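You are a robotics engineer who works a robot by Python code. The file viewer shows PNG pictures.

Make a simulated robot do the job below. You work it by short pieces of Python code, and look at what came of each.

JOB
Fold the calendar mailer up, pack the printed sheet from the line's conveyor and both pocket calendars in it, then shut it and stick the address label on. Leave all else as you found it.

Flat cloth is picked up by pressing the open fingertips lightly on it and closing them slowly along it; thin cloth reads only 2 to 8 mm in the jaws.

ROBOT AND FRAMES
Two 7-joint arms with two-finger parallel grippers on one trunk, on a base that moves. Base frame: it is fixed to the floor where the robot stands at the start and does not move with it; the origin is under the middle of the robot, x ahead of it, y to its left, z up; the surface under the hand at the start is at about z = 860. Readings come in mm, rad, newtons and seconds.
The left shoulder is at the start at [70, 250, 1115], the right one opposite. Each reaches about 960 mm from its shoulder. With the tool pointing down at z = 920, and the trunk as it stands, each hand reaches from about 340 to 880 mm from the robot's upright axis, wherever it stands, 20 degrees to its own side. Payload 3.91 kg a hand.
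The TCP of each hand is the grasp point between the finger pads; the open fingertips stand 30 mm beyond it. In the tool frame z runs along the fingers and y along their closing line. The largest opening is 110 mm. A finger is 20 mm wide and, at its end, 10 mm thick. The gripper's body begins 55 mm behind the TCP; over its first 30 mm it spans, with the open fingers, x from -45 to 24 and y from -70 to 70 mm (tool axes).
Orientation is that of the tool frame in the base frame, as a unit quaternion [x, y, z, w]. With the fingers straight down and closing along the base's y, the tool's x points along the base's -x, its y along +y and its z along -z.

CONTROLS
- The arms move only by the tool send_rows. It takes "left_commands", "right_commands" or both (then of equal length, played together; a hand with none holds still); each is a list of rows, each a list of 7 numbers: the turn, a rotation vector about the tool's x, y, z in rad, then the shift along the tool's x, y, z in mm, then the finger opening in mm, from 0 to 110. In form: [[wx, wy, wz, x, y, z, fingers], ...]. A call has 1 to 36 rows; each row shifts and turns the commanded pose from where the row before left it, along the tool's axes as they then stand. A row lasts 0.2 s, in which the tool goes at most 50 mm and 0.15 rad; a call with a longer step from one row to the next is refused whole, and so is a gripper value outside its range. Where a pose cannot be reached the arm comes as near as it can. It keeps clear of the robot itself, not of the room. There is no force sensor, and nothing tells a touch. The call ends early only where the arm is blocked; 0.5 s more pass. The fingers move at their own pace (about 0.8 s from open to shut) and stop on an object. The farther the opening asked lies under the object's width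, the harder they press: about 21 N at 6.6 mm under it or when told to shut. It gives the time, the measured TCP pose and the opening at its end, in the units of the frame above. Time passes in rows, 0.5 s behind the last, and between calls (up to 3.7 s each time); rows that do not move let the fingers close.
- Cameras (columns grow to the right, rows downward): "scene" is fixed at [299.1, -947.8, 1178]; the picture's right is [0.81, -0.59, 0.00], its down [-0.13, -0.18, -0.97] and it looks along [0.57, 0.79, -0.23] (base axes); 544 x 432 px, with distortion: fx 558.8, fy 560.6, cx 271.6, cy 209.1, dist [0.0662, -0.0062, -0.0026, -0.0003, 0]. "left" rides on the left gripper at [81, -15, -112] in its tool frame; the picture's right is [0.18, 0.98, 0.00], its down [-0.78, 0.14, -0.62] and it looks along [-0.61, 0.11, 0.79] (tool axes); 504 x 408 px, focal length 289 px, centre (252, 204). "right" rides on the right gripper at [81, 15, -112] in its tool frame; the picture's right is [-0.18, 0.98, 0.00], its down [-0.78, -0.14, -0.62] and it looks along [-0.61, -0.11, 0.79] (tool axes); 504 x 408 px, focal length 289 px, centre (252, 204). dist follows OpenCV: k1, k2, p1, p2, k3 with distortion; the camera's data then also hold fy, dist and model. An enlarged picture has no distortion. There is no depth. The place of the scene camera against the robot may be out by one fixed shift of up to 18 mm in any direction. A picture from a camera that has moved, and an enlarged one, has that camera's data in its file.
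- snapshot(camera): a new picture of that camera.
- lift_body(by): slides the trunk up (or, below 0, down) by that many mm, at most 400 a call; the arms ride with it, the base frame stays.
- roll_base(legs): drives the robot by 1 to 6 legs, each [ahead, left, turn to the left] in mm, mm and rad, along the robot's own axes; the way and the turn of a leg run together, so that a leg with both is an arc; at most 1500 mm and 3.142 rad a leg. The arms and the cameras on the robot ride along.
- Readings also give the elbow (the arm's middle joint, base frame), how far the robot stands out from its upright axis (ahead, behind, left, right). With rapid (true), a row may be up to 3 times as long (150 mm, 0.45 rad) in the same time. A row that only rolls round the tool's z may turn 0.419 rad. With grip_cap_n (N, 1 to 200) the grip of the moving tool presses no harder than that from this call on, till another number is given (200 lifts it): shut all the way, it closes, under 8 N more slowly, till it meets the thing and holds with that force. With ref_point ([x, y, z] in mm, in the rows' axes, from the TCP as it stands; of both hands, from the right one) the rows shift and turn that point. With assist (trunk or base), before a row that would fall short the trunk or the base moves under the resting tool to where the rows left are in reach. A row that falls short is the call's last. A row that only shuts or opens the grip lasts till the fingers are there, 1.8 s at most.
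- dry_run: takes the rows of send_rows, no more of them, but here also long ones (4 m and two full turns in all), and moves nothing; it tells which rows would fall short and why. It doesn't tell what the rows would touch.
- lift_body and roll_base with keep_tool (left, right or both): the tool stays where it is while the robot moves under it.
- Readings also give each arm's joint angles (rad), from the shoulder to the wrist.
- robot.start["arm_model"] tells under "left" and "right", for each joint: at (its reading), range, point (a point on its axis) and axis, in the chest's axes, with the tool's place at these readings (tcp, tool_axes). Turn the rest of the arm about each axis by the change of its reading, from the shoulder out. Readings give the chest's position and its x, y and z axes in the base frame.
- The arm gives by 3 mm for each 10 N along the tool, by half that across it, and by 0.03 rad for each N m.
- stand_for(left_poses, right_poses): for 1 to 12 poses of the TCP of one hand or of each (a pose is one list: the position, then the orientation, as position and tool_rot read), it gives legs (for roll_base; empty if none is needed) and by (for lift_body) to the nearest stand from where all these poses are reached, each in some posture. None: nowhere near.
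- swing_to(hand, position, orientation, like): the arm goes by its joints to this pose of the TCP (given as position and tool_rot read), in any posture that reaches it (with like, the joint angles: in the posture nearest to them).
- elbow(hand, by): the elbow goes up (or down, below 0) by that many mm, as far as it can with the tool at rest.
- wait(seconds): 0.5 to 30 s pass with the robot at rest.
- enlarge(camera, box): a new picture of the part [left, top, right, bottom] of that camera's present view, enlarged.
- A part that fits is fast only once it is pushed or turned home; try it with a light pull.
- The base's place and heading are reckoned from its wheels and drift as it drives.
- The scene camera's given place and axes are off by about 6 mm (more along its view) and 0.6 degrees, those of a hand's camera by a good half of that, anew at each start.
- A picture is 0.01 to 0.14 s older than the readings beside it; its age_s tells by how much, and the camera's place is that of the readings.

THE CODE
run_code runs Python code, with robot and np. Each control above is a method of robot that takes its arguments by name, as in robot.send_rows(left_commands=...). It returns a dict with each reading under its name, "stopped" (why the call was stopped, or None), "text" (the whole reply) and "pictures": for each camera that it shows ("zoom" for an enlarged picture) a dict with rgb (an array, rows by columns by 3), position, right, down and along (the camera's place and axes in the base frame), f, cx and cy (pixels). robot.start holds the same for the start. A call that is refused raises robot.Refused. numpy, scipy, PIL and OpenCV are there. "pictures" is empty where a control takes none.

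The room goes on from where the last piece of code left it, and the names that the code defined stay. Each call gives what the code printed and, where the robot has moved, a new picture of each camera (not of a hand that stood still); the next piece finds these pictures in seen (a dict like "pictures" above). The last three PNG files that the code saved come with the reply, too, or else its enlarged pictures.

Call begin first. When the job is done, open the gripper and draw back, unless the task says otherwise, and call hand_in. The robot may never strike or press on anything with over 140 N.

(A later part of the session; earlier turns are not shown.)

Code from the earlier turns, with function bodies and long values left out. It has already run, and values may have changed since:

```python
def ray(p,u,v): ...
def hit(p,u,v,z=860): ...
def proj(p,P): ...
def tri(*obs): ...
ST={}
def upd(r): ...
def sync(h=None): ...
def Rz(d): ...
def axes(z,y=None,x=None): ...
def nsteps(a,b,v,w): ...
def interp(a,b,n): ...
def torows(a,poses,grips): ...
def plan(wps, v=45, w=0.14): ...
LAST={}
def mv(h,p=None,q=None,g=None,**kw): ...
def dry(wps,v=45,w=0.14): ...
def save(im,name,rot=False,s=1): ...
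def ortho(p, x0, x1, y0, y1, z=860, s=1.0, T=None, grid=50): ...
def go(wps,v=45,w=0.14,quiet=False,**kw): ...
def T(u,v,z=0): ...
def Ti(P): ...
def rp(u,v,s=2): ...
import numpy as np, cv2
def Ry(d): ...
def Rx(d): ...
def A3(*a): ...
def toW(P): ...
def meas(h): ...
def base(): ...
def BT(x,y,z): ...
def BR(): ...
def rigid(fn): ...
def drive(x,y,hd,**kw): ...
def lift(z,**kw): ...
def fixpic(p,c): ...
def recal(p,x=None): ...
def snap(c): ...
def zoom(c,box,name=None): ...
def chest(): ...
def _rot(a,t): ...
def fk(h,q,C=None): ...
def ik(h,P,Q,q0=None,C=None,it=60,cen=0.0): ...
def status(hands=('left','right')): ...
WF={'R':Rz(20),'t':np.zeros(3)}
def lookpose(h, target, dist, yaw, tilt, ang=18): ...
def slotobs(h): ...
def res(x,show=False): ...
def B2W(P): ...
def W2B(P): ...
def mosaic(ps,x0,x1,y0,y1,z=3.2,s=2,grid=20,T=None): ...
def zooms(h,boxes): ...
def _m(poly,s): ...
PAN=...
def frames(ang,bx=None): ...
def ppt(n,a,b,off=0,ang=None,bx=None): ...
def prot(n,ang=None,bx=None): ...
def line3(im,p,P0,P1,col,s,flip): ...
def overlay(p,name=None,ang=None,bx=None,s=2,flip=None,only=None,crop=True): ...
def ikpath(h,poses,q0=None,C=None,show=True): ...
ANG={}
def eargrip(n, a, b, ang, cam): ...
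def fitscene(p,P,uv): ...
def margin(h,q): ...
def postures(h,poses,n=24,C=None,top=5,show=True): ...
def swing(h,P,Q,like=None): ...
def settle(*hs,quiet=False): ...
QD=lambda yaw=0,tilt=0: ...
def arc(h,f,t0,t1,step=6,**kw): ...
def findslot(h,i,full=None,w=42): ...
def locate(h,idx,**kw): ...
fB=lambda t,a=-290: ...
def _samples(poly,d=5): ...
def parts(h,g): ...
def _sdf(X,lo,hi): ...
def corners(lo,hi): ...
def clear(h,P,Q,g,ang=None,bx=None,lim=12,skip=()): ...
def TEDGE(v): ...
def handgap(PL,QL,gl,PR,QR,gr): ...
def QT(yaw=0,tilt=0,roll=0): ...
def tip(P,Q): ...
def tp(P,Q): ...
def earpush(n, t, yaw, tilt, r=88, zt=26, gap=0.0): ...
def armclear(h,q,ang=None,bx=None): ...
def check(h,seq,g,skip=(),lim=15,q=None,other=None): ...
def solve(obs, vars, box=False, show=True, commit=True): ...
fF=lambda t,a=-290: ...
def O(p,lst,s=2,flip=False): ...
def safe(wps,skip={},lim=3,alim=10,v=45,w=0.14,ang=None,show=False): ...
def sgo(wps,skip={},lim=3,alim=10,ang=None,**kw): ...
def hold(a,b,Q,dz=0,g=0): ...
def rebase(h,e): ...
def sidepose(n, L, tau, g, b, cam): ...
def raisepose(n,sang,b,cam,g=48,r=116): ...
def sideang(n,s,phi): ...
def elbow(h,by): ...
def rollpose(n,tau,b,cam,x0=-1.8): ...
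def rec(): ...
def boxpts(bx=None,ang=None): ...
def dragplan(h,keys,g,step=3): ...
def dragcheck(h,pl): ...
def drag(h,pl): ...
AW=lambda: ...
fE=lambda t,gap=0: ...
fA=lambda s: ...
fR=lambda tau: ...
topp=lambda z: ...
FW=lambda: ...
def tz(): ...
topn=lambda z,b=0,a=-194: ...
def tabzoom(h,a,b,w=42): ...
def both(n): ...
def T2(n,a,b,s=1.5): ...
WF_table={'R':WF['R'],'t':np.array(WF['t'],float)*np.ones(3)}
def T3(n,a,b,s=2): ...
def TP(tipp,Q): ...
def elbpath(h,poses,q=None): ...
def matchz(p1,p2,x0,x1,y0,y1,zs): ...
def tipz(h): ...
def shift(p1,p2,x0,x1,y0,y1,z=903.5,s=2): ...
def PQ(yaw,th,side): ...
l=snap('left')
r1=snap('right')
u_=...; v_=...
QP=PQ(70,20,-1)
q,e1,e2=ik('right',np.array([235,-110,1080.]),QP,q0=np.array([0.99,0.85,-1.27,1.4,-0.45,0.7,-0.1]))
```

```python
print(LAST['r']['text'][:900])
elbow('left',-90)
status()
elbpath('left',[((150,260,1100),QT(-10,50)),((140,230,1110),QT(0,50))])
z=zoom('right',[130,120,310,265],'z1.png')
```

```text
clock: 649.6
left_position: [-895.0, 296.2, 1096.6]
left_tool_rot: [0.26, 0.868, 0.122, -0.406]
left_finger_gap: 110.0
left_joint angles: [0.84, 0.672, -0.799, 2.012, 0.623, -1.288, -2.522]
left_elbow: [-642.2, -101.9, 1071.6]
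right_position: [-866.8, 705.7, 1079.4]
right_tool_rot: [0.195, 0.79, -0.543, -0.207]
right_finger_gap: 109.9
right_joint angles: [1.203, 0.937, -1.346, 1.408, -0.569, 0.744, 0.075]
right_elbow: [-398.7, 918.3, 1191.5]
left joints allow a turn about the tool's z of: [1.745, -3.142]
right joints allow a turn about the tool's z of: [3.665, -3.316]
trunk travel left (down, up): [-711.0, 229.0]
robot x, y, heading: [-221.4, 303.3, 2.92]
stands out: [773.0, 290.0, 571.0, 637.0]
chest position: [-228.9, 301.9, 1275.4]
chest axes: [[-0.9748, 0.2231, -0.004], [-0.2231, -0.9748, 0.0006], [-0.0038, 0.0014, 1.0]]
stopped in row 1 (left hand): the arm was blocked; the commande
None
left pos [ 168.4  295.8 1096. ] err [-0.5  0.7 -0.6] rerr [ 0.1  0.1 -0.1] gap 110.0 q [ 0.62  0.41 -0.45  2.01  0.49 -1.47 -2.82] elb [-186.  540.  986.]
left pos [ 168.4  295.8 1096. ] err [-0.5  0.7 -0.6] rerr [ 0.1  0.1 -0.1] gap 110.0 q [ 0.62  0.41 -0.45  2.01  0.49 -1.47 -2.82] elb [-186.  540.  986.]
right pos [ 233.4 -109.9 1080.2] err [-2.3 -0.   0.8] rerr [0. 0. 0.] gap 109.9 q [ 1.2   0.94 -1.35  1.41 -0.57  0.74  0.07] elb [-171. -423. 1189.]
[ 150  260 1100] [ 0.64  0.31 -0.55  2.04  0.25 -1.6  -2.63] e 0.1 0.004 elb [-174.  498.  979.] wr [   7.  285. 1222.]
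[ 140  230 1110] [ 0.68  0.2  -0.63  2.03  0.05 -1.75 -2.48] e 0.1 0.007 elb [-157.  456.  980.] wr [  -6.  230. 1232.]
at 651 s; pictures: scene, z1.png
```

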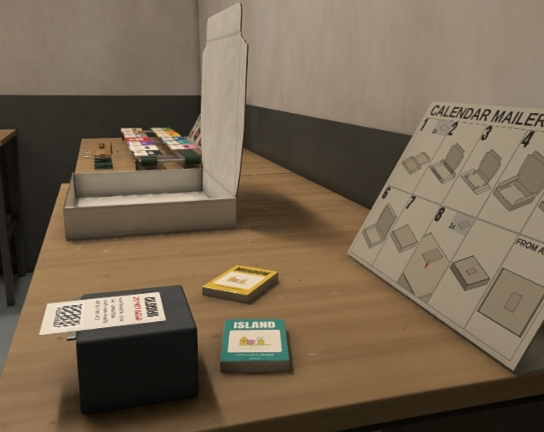

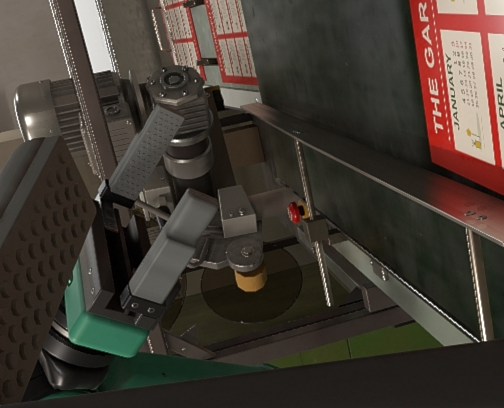

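```python
go([{'left':((150,230,1120),QT(0,48),110),'v':20}])
go([{'left':((170,170,1130),QT(-5,42),110),'v':20}])
go([{'right':((250,-105,990),QP,44),'v':25}])
l=snap('left');r1=snap('right')
save(l,'l.png',s=2);save(r1,'r.png',s=2)
```

```text
left pos [ 149.   230.9 1119.9] err [-1.   0.9 -0.1] rerr [-0.2 -0.  -0. ] gap 110.0 q [ 0.74  0.23 -0.65  2.02  0.13 -1.79 -2.43] elb [-140.  469.  999.]
left pos [ 170.   169.1 1130.3] err [ 0.  -0.9  0.3] rerr [-0.1 -0.   0.2] gap 110.0 q [ 0.85  0.11 -0.68  1.85  0.22 -1.83 -2.47] elb [-103.  419. 1023.]
right pos [ 248.3 -106.5  989.4] err [-1.7 -1.5 -0.6] rerr [ 0.2 -0.1  0.1] gap 43.6 q [ 1.05  0.83 -1.29  1.24 -0.53  0.78 -0.11] elb [-160. -394. 1139.]
at 655 s; pictures: scene, right, left, l.png, r.png
```

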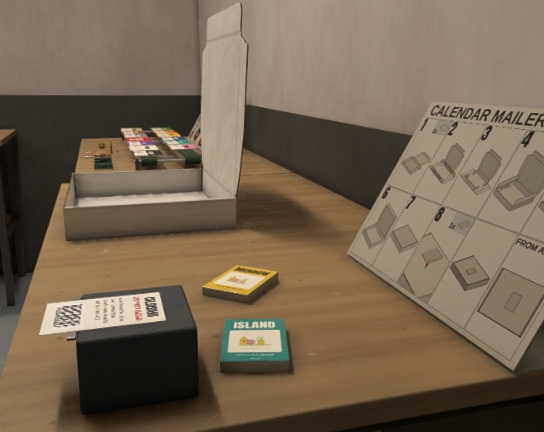

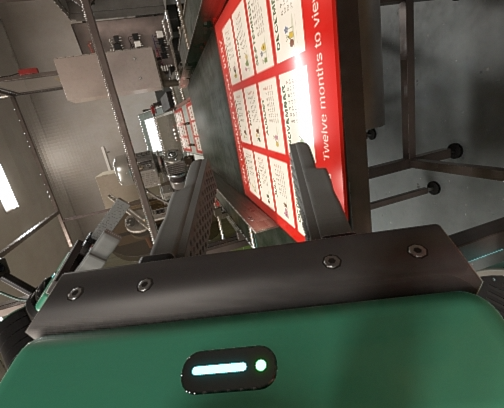

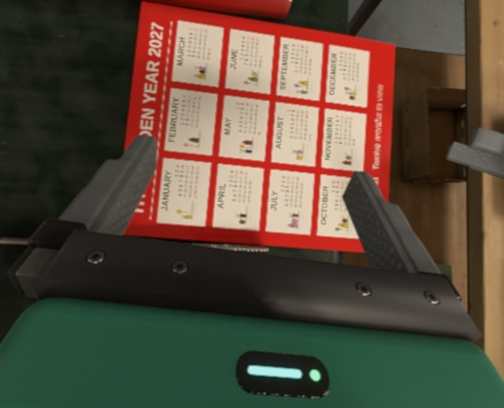

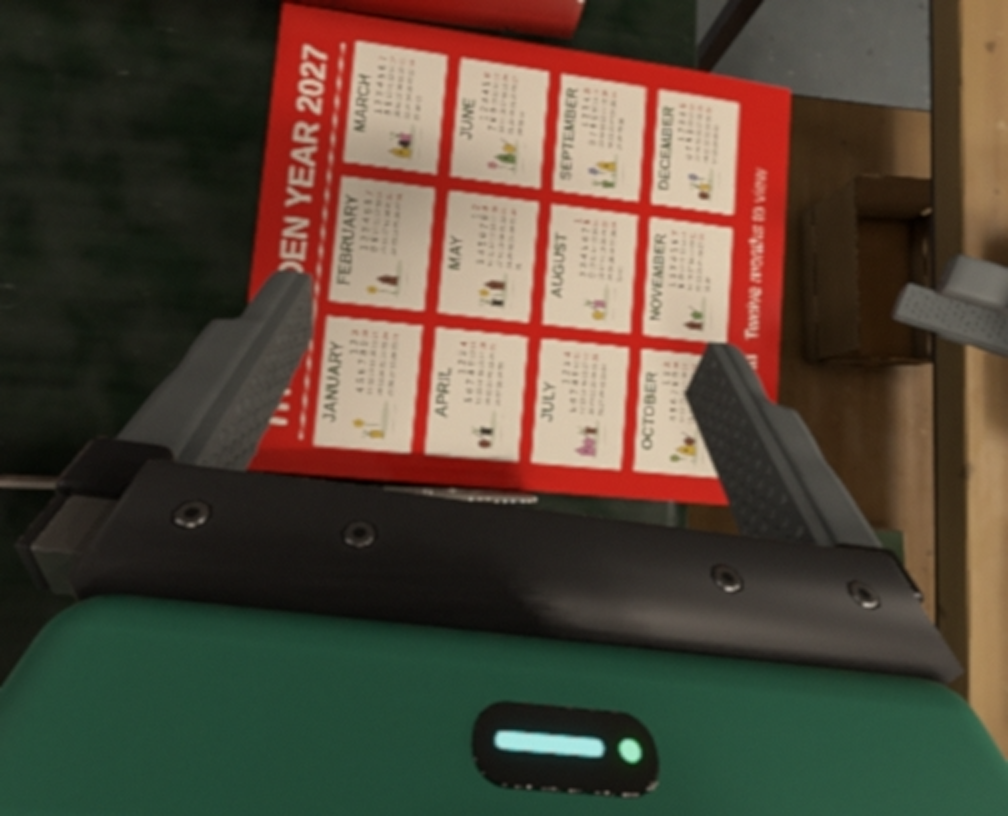

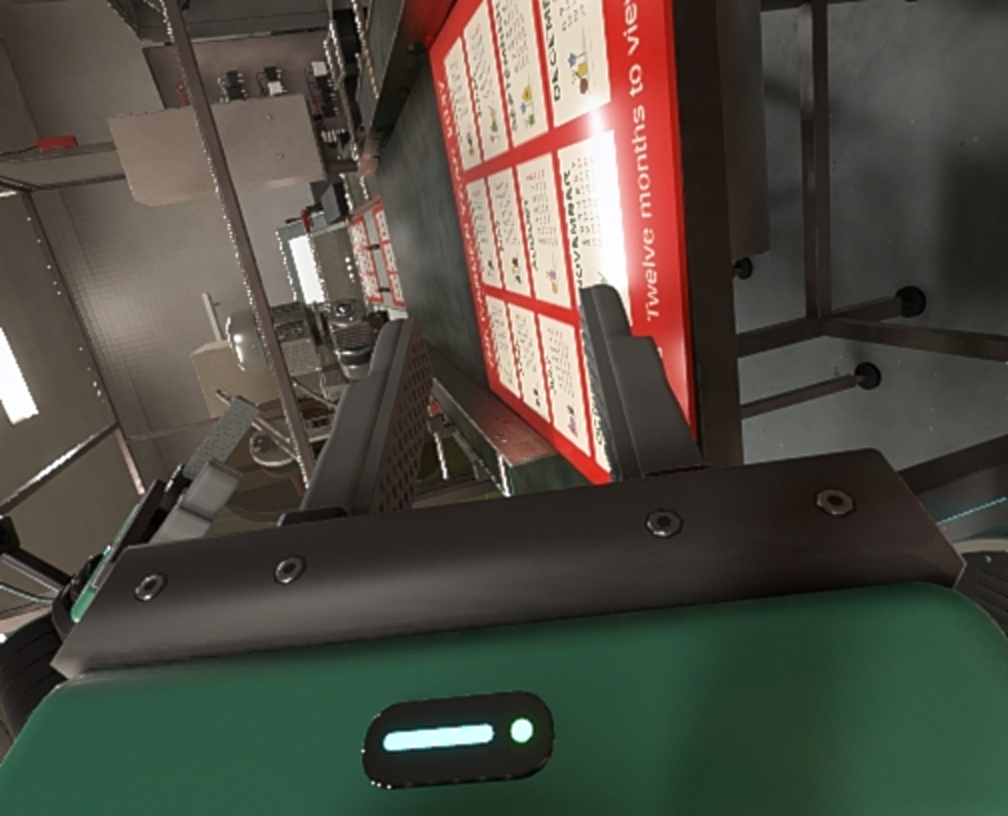

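```python
print(hit(l,395,45,904),hit(l,389,200,904),hit(l,141,2,904),hit(r1,335,0,904),hit(r1,347.5,225,904))
zt=QP.apply([0,0,1.]);nn=-QP.apply([0,1.,0])
E0=np.array([271.5,-44,904.])
P0=E0+2*zt
elbpath('right',[(P0-50*zt,QP),(P0,QP)])
go([{'right':(P0-52*zt+[0,-3,25],QP,44),'v':20},{'right':(P0-52*zt,QP,44),'v':10}])
r1=snap('right');save(r1,'r.png',s=2)
```

```text
[417.867 -47.643 904.   ] [196.054 -42.334 904.   ] [431.305 301.703 904.   ] [344.381 -57.536 904.   ] [190.525 -50.61  904.   ]
[255. -86. 919.] [ 0.97  0.7  -1.27  1.07 -0.51  0.8  -0.24] e 0.1 0.005 elb [-145. -359. 1099.] wr [ 190. -254.  981.]
[272. -42. 903.] [ 0.98  0.6  -1.28  0.98 -0.52  0.78 -0.25] e 0.0 0.002 elb [-124. -323. 1087.] wr [ 207. -210.  965.]
right pos [255.6 -86.8 921.2] err [1.2 1.3 1.1] rerr [ 0.2 -0.1  0.1] gap 43.6 q [ 0.96  0.72 -1.26  1.1  -0.52  0.79 -0.24] elb [-149. -363. 1102.]
at 656 s; pictures: scene, right, r.png
```

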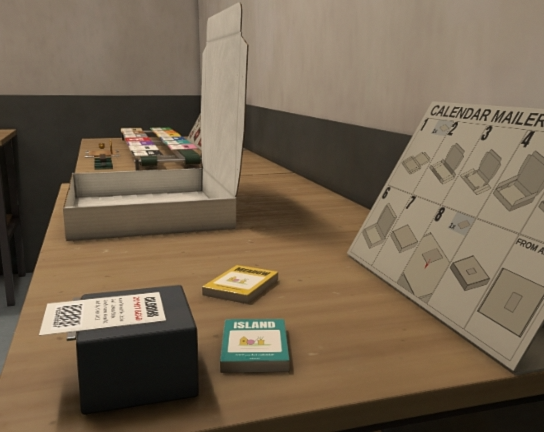

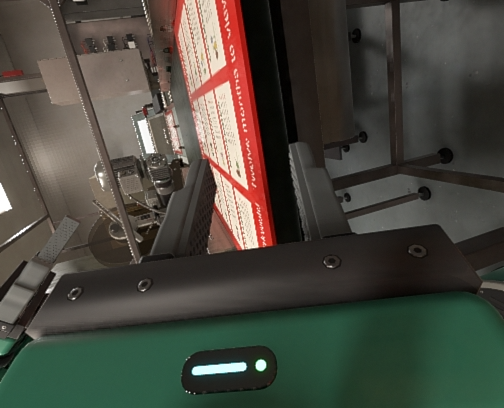

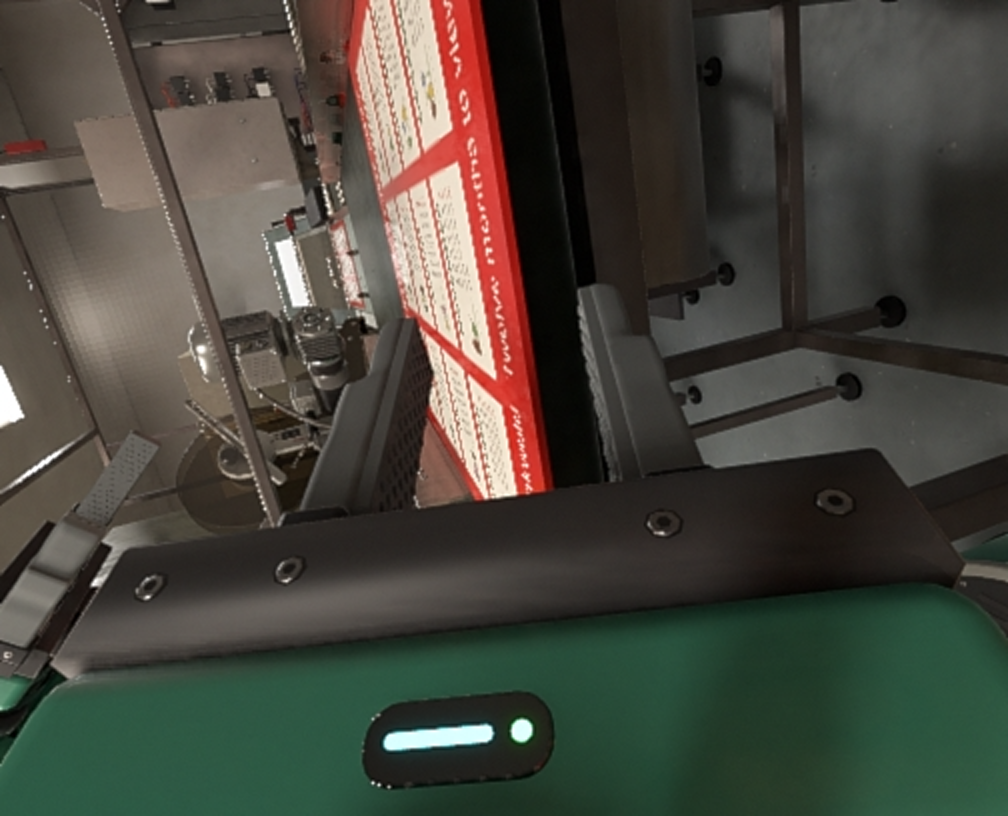

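```python
for z in (900,902,904,906,908,910):
    print(z,np.round(hit(r1,240,0,z),1),np.round(hit(r1,276,243.5,z),1))
```

```text
900 [348.  -54.9 900. ] [203.  -45.7 900. ]
902 [345.8 -61.3 902. ] [206.4 -52.5 902. ]
904 [343.7 -67.7 904. ] [209.9 -59.2 904. ]
906 [341.6 -74.2 906. ] [213.3 -66.  906. ]
908 [339.5 -80.6 908. ] [216.8 -72.8 908. ]
910 [337.3 -87.  910. ] [220.2 -79.6 910. ]
at 656 s; pictures: none, as the robot has not moved
```

```python
E0=np.array([271.5,-47,900.5])
P0=E0+4*zt
go([{'right':(P0,QP,44),'v':8}])
ra=snap('right');la=snap('left')
go([{'right':(P0+[0,0,6],QP,24),'v':4,'n':4},{'right':(P0+[0,1,22],QP,10),'v':4,'n':5}])
rb=snap('right');lb=snap('left')
save(np.vstack([np.hstack([ra['rgb'],rb['rgb']]),np.hstack([la['rgb'],lb['rgb']])]),'a.png',s=1.4)
```

```text
right pos [272.7 -42.4 898.7] err [-0.1  1.1 -0.5] rerr [ 0.  -0.1  0.1] gap 43.6 q [ 0.96  0.6  -1.26  0.99 -0.54  0.78 -0.25] elb [-128. -323. 1087.]
right pos [272.  -42.4 920.6] err [-0.9  0.1 -0.6] rerr [0.3 0.1 0.2] gap 9.3 q [ 0.99  0.63 -1.28  1.05 -0.55  0.75 -0.2 ] elb [-127. -335. 1094.]
at 660 s; pictures: scene, right, a.png
```

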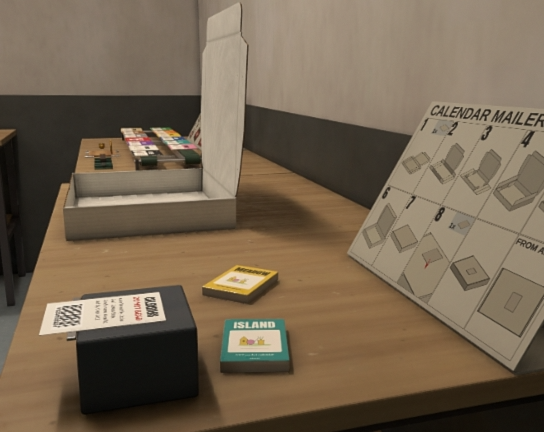

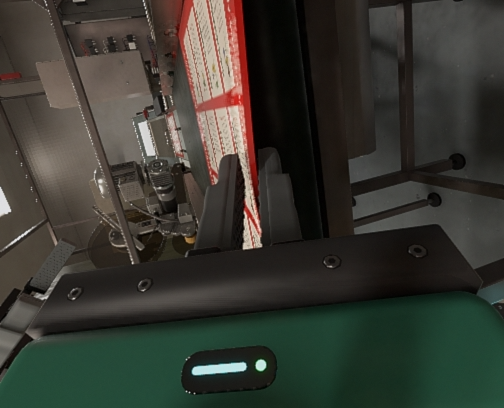

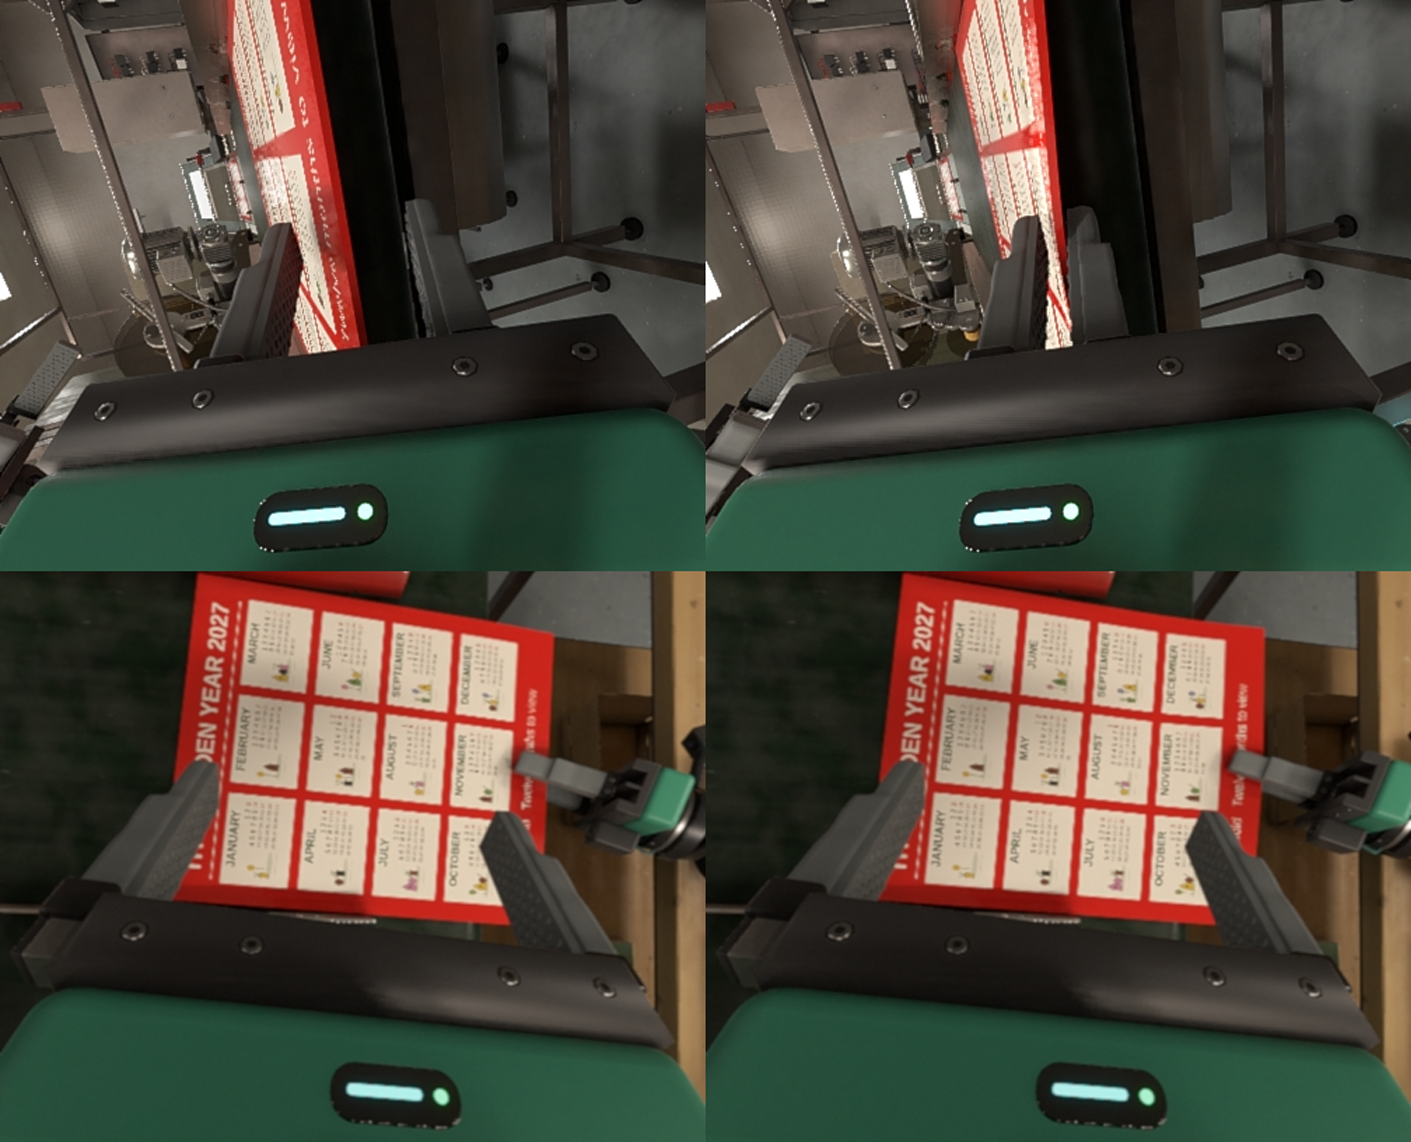

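```python
go([{'right':(P0+[0,5,48],QP,7),'v':6},{'right':(P0+[0,5,48],QP,0),'n':3}])
ra=snap('right');la=snap('left')
go([{'right':(P0+[0,10,90],QP,0),'v':8}])
rb=snap('right');lb=snap('left')
save(np.vstack([np.hstack([ra['rgb'],rb['rgb']]),np.hstack([la['rgb'],lb['rgb']])]),'a.png',s=1.4)
```

```text
right pos [273.3 -38.4 948.3] err [0.5 0.  1.1] rerr [ 0.2 -0.2  0.2] gap 3.2 q [ 1.03  0.66 -1.32  1.11 -0.54  0.72 -0.16] elb [-126. -345. 1113.]
right pos [272.8 -34.3 990.6] err [-0.1 -0.8  1.4] rerr [ 0.1 -0.4  0.1] gap 3.2 q [ 1.1   0.7  -1.35  1.19 -0.56  0.69 -0.07] elb [-124. -351. 1139.]
at 664 s; pictures: scene, right, a.png
```

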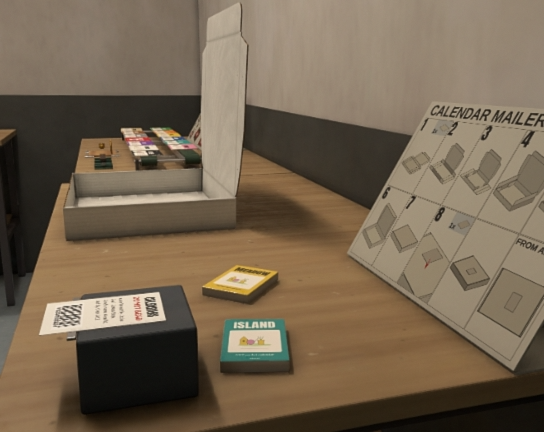

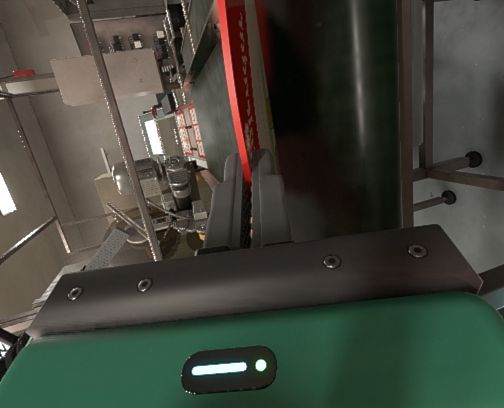

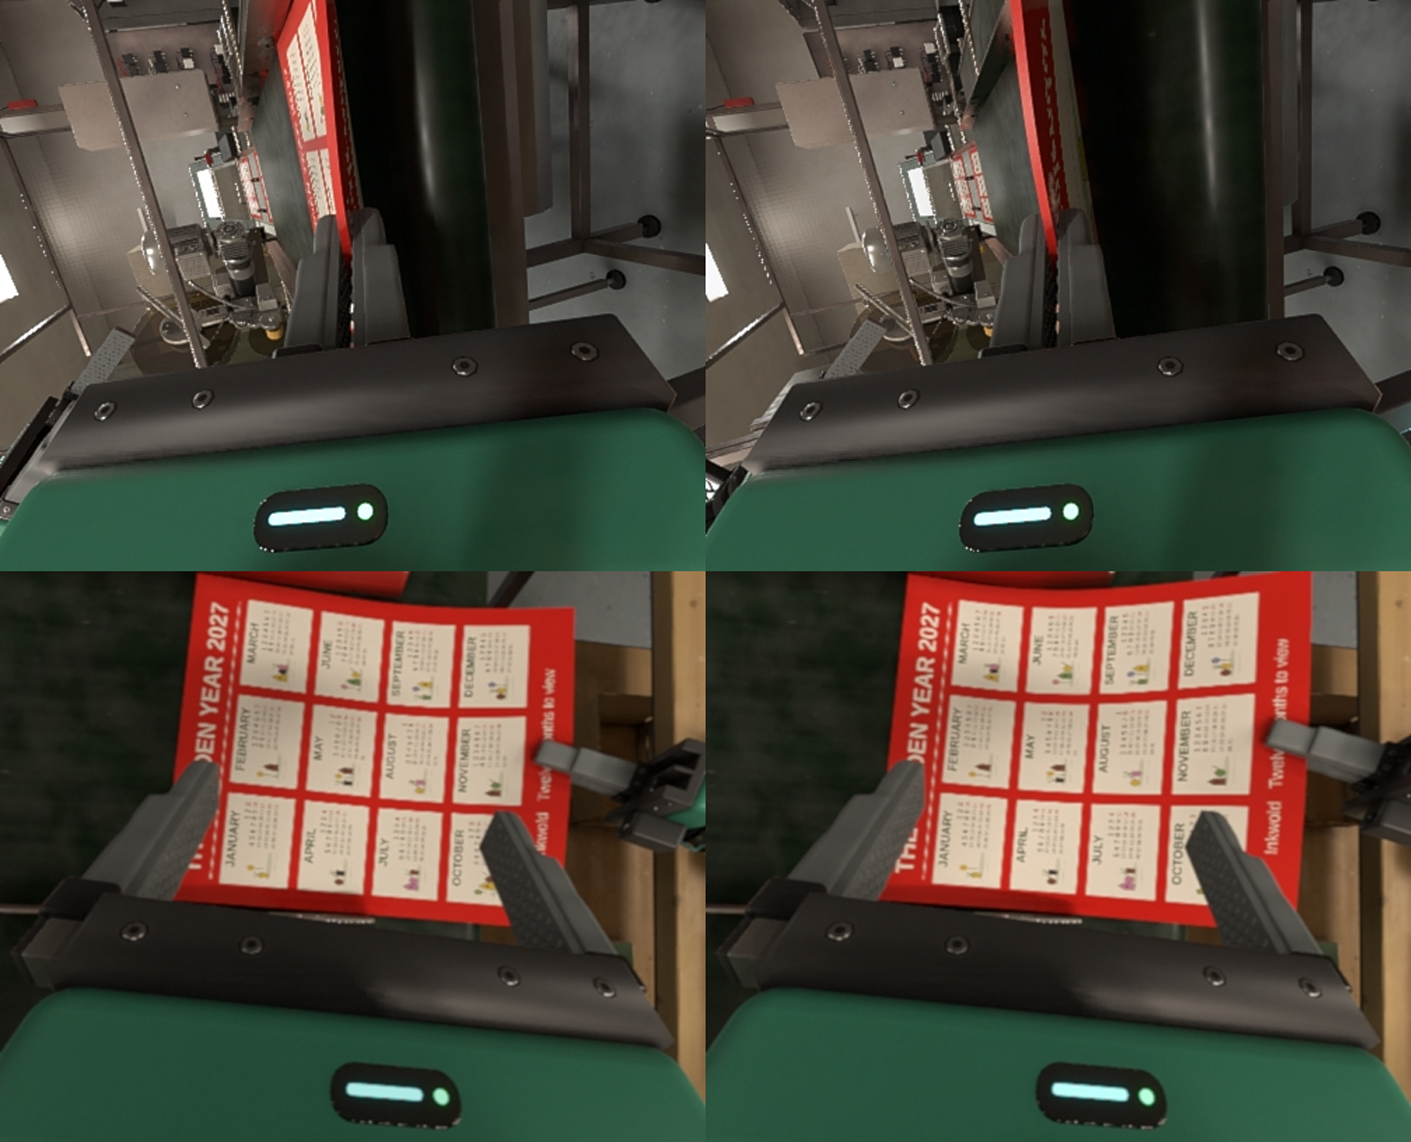

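```python
elbpath('left',[((100,200,1140),QT(0,45)),((40,230,1140),QT(0,45))])
elbpath('right',[((272,-10,1060),PQ(70,32,-1)),((272,20,1115),PQ(70,45,-1)),((272,70,1180),PQ(70,62,-1)),((200,20,1180),PQ(70,65,-1)),((100,-20,1150),PQ(70,65,-1))])
```

```text
[ 100  200 1140] [ 0.78  0.16 -0.7   2.09  0.13 -1.97 -2.38] e 0.0 0.002 elb [-124.  438. 1005.] wr [ -34.  200. 1274.]
[  40  230 1140] [ 0.97  0.44 -0.95  2.29  0.44 -1.99 -1.99] e 0.0 0.0 elb [-105.  543. 1076.] wr [ -94.  230. 1274.]
[ 272  -10 1060] [ 1.4   0.71 -1.61  1.33 -0.77  0.61  0.28] e 0.0 0.001 elb [ -99. -360. 1221.] wr [ 207. -161. 1155.]
[ 272   20 1115] [ 1.68  0.63 -1.85  1.38 -0.97  0.63  0.6 ] e 0.0 0.001 elb [ -77. -334. 1308.] wr [ 207. -106. 1241.]
[ 272   70 1180] [ 1.93  0.43 -2.02  1.34 -1.09  0.8   0.85] e 0.0 0.001 elb [ -60. -263. 1399.] wr [ 207.  -14. 1338.]
[ 200   20 1180] [ 2.07  0.6  -2.12  1.65 -1.2   0.76  0.98] e 0.1 0.016 elb [-105. -324. 1429.] wr [ 135.  -55. 1342.]
[ 100  -20 1150] [ 2.19  0.78 -2.26  2.01 -1.4   0.67  1.19] e 0.0 0.0 elb [-161. -383. 1438.] wr [  35.  -95. 1312.]
at 664 s; pictures: none, as the robot has not moved
```

```python
for P,Qq in [((130,170,1135),QT(0,42)),((90,170,1140),QT(5,42)),((50,170,1140),QT(8,42))]:
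    go([{'left':(P,Qq,110),'v':20}])
    e=WF['R'].apply(ST['left_elbow'])+WF['t']
    if e[1]>520: print('elbow too far out');break
go([{'right':((272,-10,1060),PQ(70,32,-1),0),'v':12,'w':0.05},{'right':((272,20,1115),PQ(70,45,-1),0),'v':12,'w':0.05},{'right':((272,70,1180),PQ(70,62,-1),0),'v':12,'w':0.05}])
```

```text
left pos [ 129.9  170.7 1135.3] err [-0.1  0.7  0.3] rerr [-0.1 -0.1 -0. ] gap 110.0 q [ 0.82  0.09 -0.71  1.96  0.14 -1.96 -2.38] elb [-110.  409. 1015.]
left pos [  90.9  169.1 1138.4] err [ 0.9 -0.9 -1.6] rerr [ 0.1 -0.2 -0.2] gap 110.0 q [ 1.04  0.26 -1.    2.05  0.4  -2.02 -1.95] elb [ -72.  472. 1087.]
left pos [  48.9  169.5 1139.3] err [-1.1 -0.5 -0.7] rerr [ 0.1 -0.  -0.3] gap 110.0 q [ 1.24  0.34 -1.23  2.14  0.62 -2.02 -1.61] elb [ -52.  503. 1160.]
right pos [ 273.2   72.1 1180.3] err [1.2 2.1 0.3] rerr [-0.  -0.2  0.1] gap 3.2 q [ 1.93  0.44 -2.    1.36 -1.13  0.8   0.87] elb [ -61. -265. 1401.]
at 672 s; pictures: scene, right, left
```

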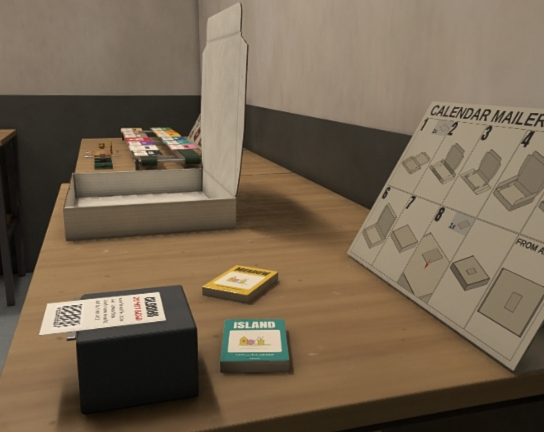

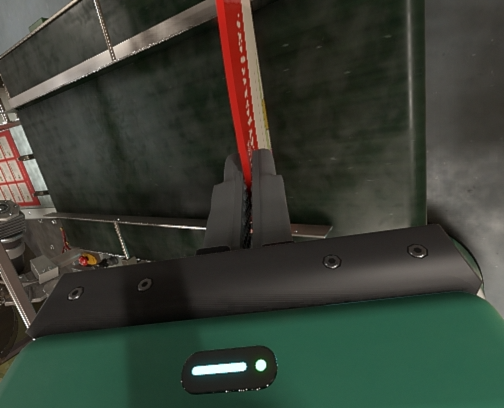

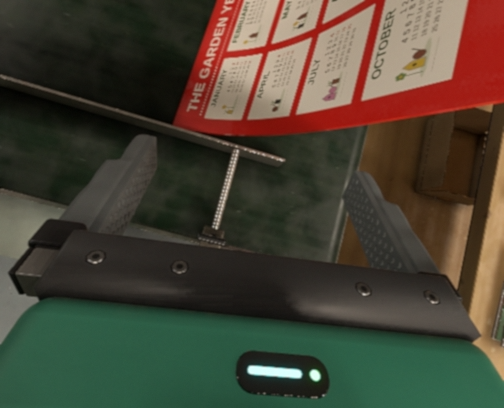

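```python
go([{'right':((272,85,1255),PQ(70,68,-1),0),'v':8,'w':0.03}])
la=snap('left')
lift(1400);status()
lb=snap('left');rb=snap('right')
save(np.hstack([la['rgb'],lb['rgb'],rb['rgb']]),'a.png')
```

```text
right pos [ 271.1   85.7 1254.5] err [-0.9  0.7 -0.5] rerr [-0.2 -0.2  0.3] gap 3.2 q [ 2.06  0.36 -2.    1.28 -1.08  0.97  0.88] elb [ -69. -234. 1445.]
base [-485.1  133.1    0.6] chest z 1399.8 None []
left pos [  50.4  171.7 1265. ] err [0. 0. 0.] rerr [0. 0. 0.] gap 110.0 q [ 1.24  0.34 -1.23  2.14  0.62 -2.02 -1.61] elb [ -48.  500. 1286.]
right pos [ 270.9   86.7 1380.8] err [0. 0. 0.] rerr [0. 0. 0.] gap 3.2 q [ 2.05  0.36 -2.    1.28 -1.08  0.97  0.88] elb [ -69. -235. 1573.]
at 678 s; pictures: scene, right, left, a.png
```

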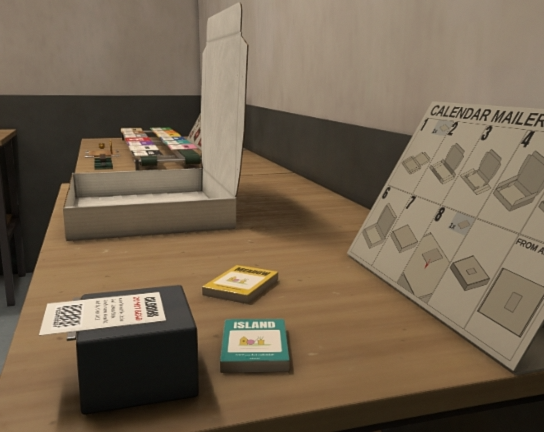

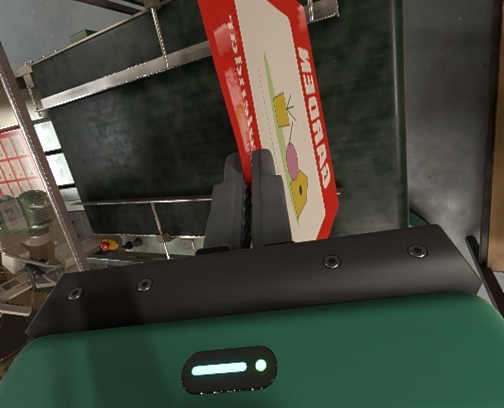

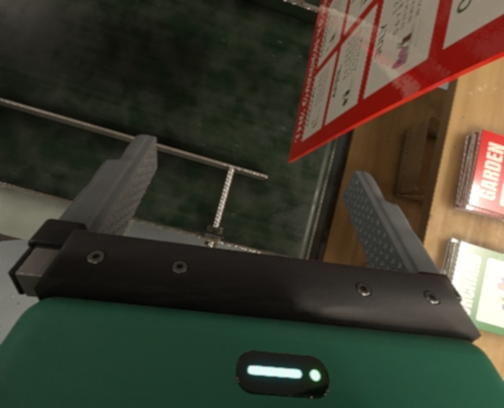

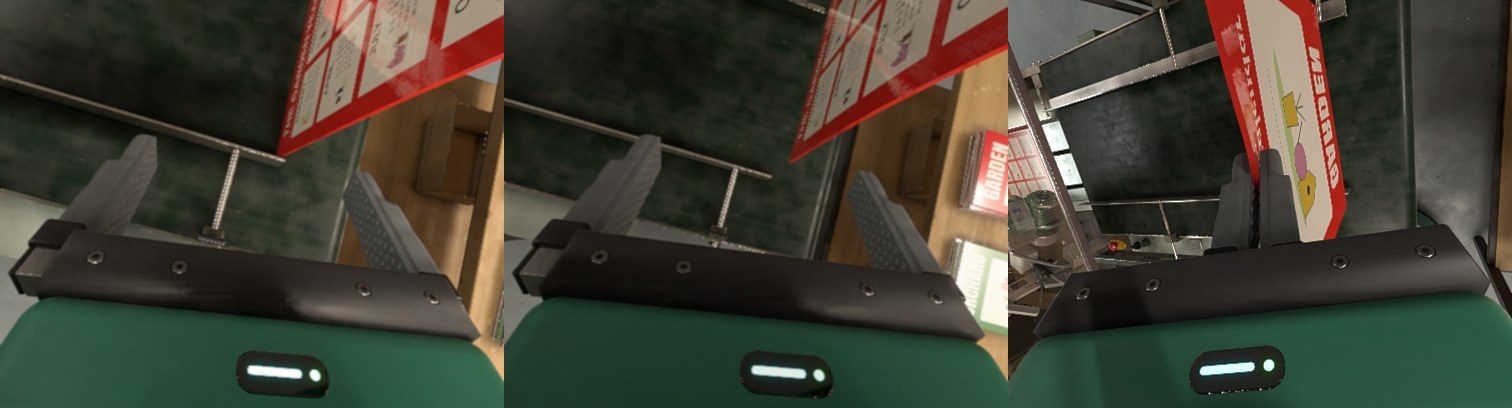

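```python
elbpath('right',[((170,10,1370),PQ(70,70,-1)),((70,-60,1360),PQ(70,70,-1))])
go([{'right':((170,10,1370),PQ(70,70,-1),0),'v':12},{'right':((70,-60,1360),PQ(70,70,-1),0),'v':12}])
drive(-800,135,0)
drive(-815,320,0)
status()
```

```text
[ 170   10 1370] [ 2.21  0.62 -2.09  1.71 -1.18  0.92  1.02] e 0.0 0.001 elb [-131. -332. 1591.] wr [ 105.  -51. 1538.]
[  70  -60 1360] [ 2.36  0.9  -2.18  2.06 -1.27  0.94  1.1 ] e 0.0 0.0 elb [-214. -416. 1577.] wr [   5. -121. 1528.]
right pos [  69.1  -61.7 1361. ] err [-0.9 -1.7  1. ] rerr [ 0.2  0.2 -0. ] gap 3.2 q [ 2.35  0.91 -2.15  2.06 -1.27  0.96  1.1 ] elb [-216. -419. 1578.]
base [-803.3  137.6   -0.1] chest z 1402.2 None []
base [-810.   317.6    0.1] chest z 1402.4 None []
left pos [-277.3  353.3 1267.4] err [0. 0. 0.] rerr [0. 0. 0.] gap 110.0 q [ 1.24  0.34 -1.23  2.14  0.62 -2.02 -1.61] elb [-379.  682. 1285.]
right pos [-259.8  120.4 1362. ] err [0. 0. 0.] rerr [0. 0. 0.] gap 3.2 q [ 2.35  0.91 -2.15  2.06 -1.27  0.96  1.1 ] elb [-549. -236. 1573.]
at 689 s; pictures: scene, right, left
```

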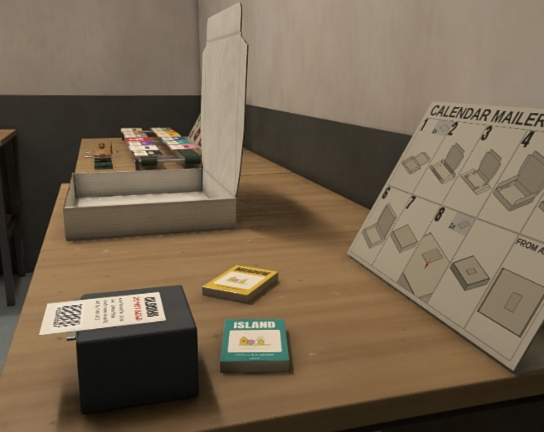

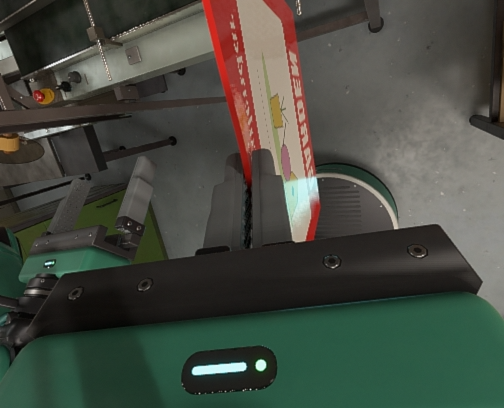

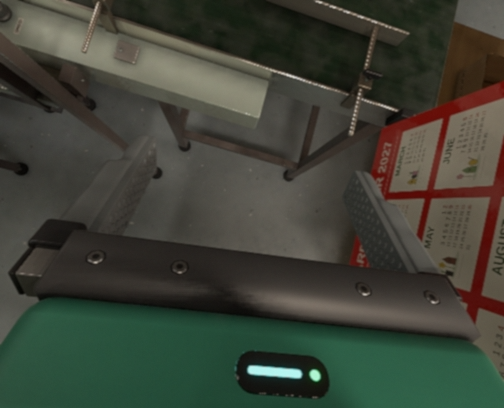

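```python
WF['R']=WF_table['R'];WF['t']=WF_table['t'].copy()
sync();b=base();print(b)
drive(b[0],b[1],135)
drive(b[0],b[1],90)
drive(b[0],b[1],45)
drive(b[0],b[1],0)
status()
```

```text
[  32.541   64.095 -173.155]
base [ 35.6  63.6 134. ] chest z 1402.3 None []
base [29.8 67.7 88.9] chest z 1403.0 None []
base [32.5 62.3 43.7] chest z 1402.4 None []
base [32.9 66.9 -1.1] chest z 1402.4 None []
left pos [ 568.1   84.6 1265.7] err [0. 0. 0.] rerr [0. 0. 0.] gap 110.0 q [ 1.24  0.34 -1.23  2.14  0.62 -2.02 -1.61] elb [ 476.  418. 1284.]
right pos [ 580.9 -147.2 1361.2] err [0. 0. 0.] rerr [0. 0. 0.] gap 3.2 q [ 2.35  0.91 -2.15  2.06 -1.27  0.96  1.1 ] elb [ 283. -499. 1576.]
at 705 s; pictures: scene, right, left
```

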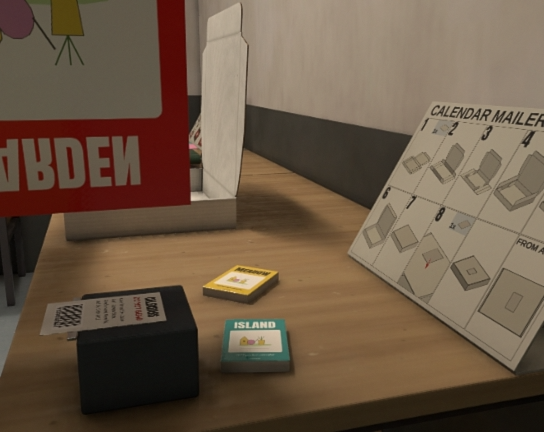

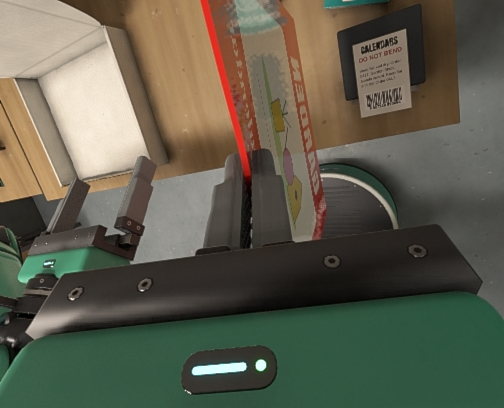

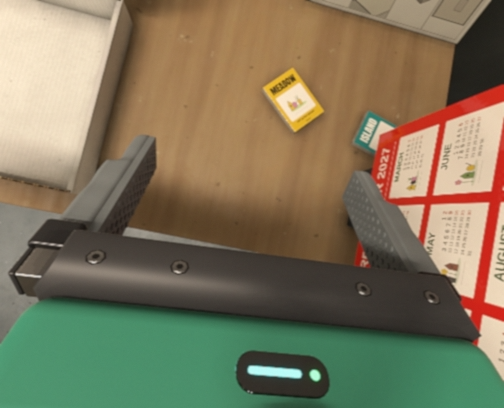

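```python
l=snap('left');r1=snap('right')
overlay(l,'l.png');overlay(r1,'r.png')
print(ANG)
print({k:(v if not isinstance(v,dict) else v) for k,v in PAN.items()})
```

```text
{'front': 89.38160405869792, 'back': 87.3328381443083, 'lid': -1, 'ebn': 90, 'ln': 0, 'efn': 90, 'sn': 89.5, 'tn': 80, 'in': 100, 'ebf': 90, 'eff': 90, 'sf': 89.5, 'tf': 88, 'if': 92}
{'floor': (None, None, None, [(-198.5, -165), (198.5, -165), (198.5, 165), (-198.5, 165)]), 'front': ('floor', (0, 165), (1, 0, 0), [(-196, 165), (196, 165), (196, 228), (12, 228), (0, 217), (-12, 228), (-196, 228)]), 'back': ('floor', (0, -165), (-1, 0, 0), [(-196, -165), (196, -165), (196, -229), (-196, -229)]), 'lid': ('back', (0, -229), (-1, 0, 0), [(-186, -229), (186, -229), (186, -553), (-186, -553)]), 'tuck': ('lid', (0, -553), (-1, 0, 0), [(-181, -553), (181, -553), (181, -591), (175, -605), (161, -611), (-161, -611), (-175, -605), (-181, -591)]), 'efn': ('front', (-196, 0), (0, 1, 0), [(-196, 167.5), (-302, 167.5), (-306, 171.5), (-306, 210), (-281, 220), (-196, 226)]), 'ebn': ('back', (-196, 0), (0, 1, 0), [(-196, -167.5), (-302, -167.5), (-306, -171.5), (-306, -210), (-281, -220), (-196, -226)]), 'sn': ('floor', (-198.5, 0), (0, 1, 0), [(-198.5, -166), (-263, -166), (-263, 166), (-198.5, 166)]), 'tn': ('sn', (-263, 0), (0, 1, 0), [(-263, -162), (-269.5, -162), (-269.5, 162), (-263, 162)]), 'in': ('tn', (-269.5, 0), (0, 1, 0), [(-269.5, -161.5), (-330, -159), (-330, -105), (-333, -104), (-333, -72), (-330, -70), (-330, 70), (-333, 72), (-333, 104), (-330, 105), (-330, 159), (-269.5, 161.5)]), 'ln': ('lid', (-186, 0), (0, 1, 0), [(-186, -231), (-196, -235), (-205, -247), (-214, -267), (-223, -293), (-231, -325), (-240, -368), (-240, -528), (-186, -547)]), 'eff': ('front', (196, 0), (0, -1, 0), [(196, 167.5),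 (302, 167.5), (306, 171.5), (306, 210), (281, 220), (196, 226)]), 'ebf': ('back', (196, 0), (0, -1, 0), [(196, -167.5), (302, -167.5), (306, -171.5), (306, -210), (281, -220), (196, -226)]), 'sf': ('floor', (198.5, 0), (0, -1, 0), [(198.5, -166), (263, -166), (263, 166), (198.5, 166)]), 'tf': ('sf', (263, 0), (0, -1, 0), [(263, -162), (269.5, -162), (269.5, 162), (263, 162)]), 'if': ('tf', (269.5, 0), (0, -1, 0), [(269.5, -161.5), (330, -159), (330, -105), (333, -104), (333, -72), (330, -70), (330, 70), (333, 72), (333, 104), (330, 105), (330, 159), (269.5, 161.5)]), 'lf': ('lid', (186, 0), (0, -1, 0), [(186, -231), (196, -235), (205, -247), (214, -267), (223, -293), (231, -325), (240, -368), (240, -528), (186, -547)])}
at 709 s; pictures: l.png, r.png
```

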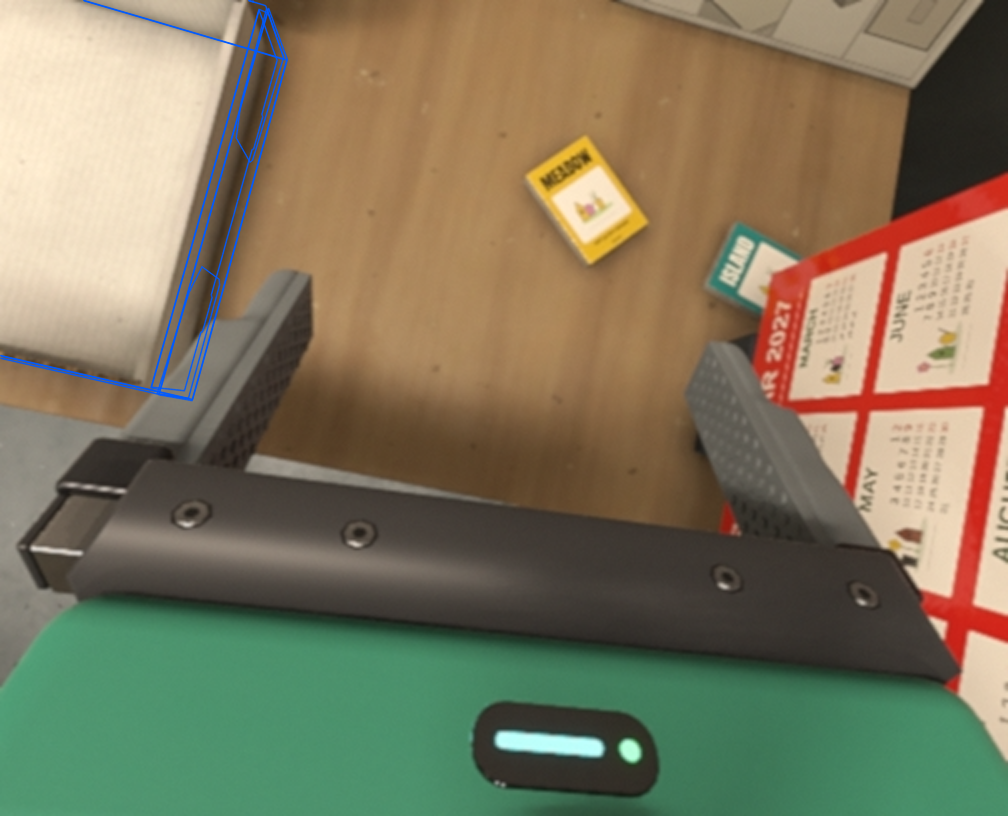

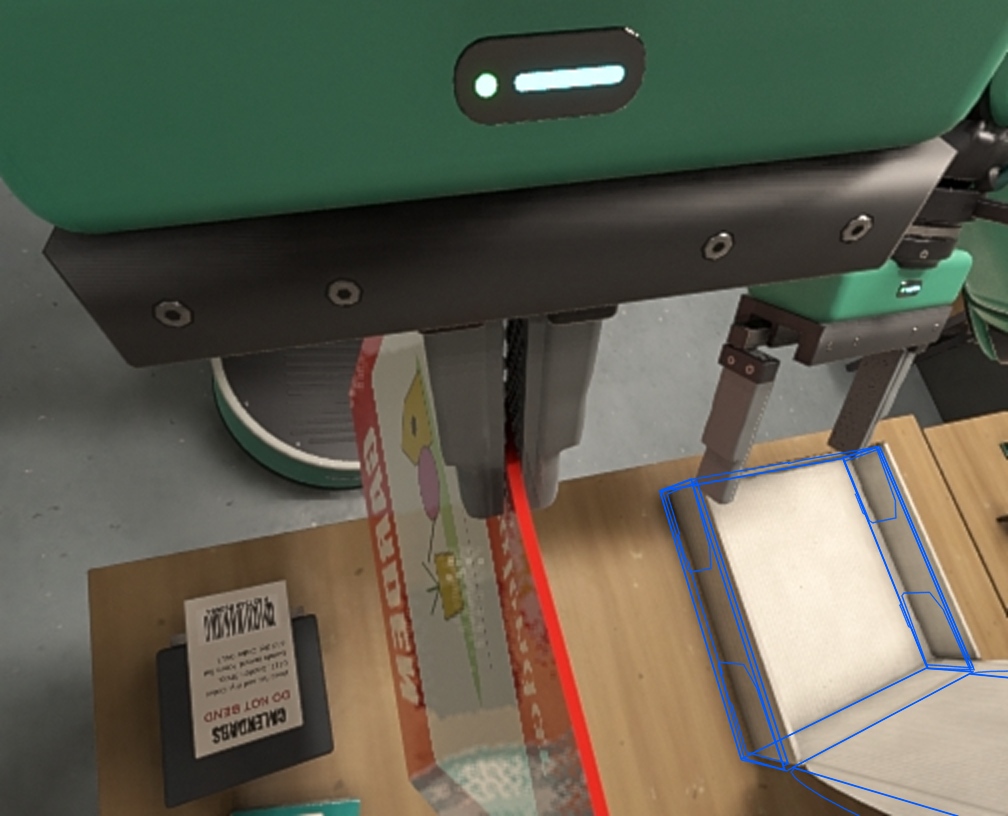

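```python
drive(45,570,0)
status()
elbpath('left',[((600,700,1230),QT(-10,42)),((610,760,1170),QT(-30,42))])
go([{'left':((600,700,1230),QT(-10,42),110)},{'left':((610,740,1170),QT(-25,42),110)}])
l=snap('left');r1=snap('right')
overlay(l,'l.png',flip=False);overlay(r1,'r.png',flip=False)
```

```text
base [ 46.1 566.4   0.1] chest z 1400.7 None []
left pos [ 580.3  600.  1264.6] err [0. 0. 0.] rerr [0. 0. 0.] gap 110.0 q [ 1.24  0.34 -1.23  2.14  0.62 -2.02 -1.61] elb [ 481.  929. 1284.]
right pos [ 599.2  368.1 1362.1] err [0. 0. 0.] rerr [0. 0. 0.] gap 3.2 q [ 2.35  0.91 -2.15  2.06 -1.27  0.96  1.1 ] elb [ 309.   13. 1577.]
[ 600  700 1230] [ 1.15  0.75 -1.19  2.25  0.69 -1.54 -1.98] e 0.0 0.003 elb [ 400. 1074. 1283.] wr [ 475.  722. 1371.]
[ 610  760 1170] [ 1.05  1.01 -1.22  2.18  0.85 -1.04 -2.45] e 0.1 0.023 elb [ 317. 1145. 1293.] wr [ 500.  824. 1311.]
left pos [ 611.6  738.7 1172.2] err [ 1.6 -1.3  2.2] rerr [ 0.1 -0.2 -0.3] gap 110.0 q [ 1.07  0.95 -1.27  2.2   0.74 -1.12 -2.29] elb [ 338. 1126. 1292.]
at 715 s; pictures: scene, right, left, l.png, r.png
```

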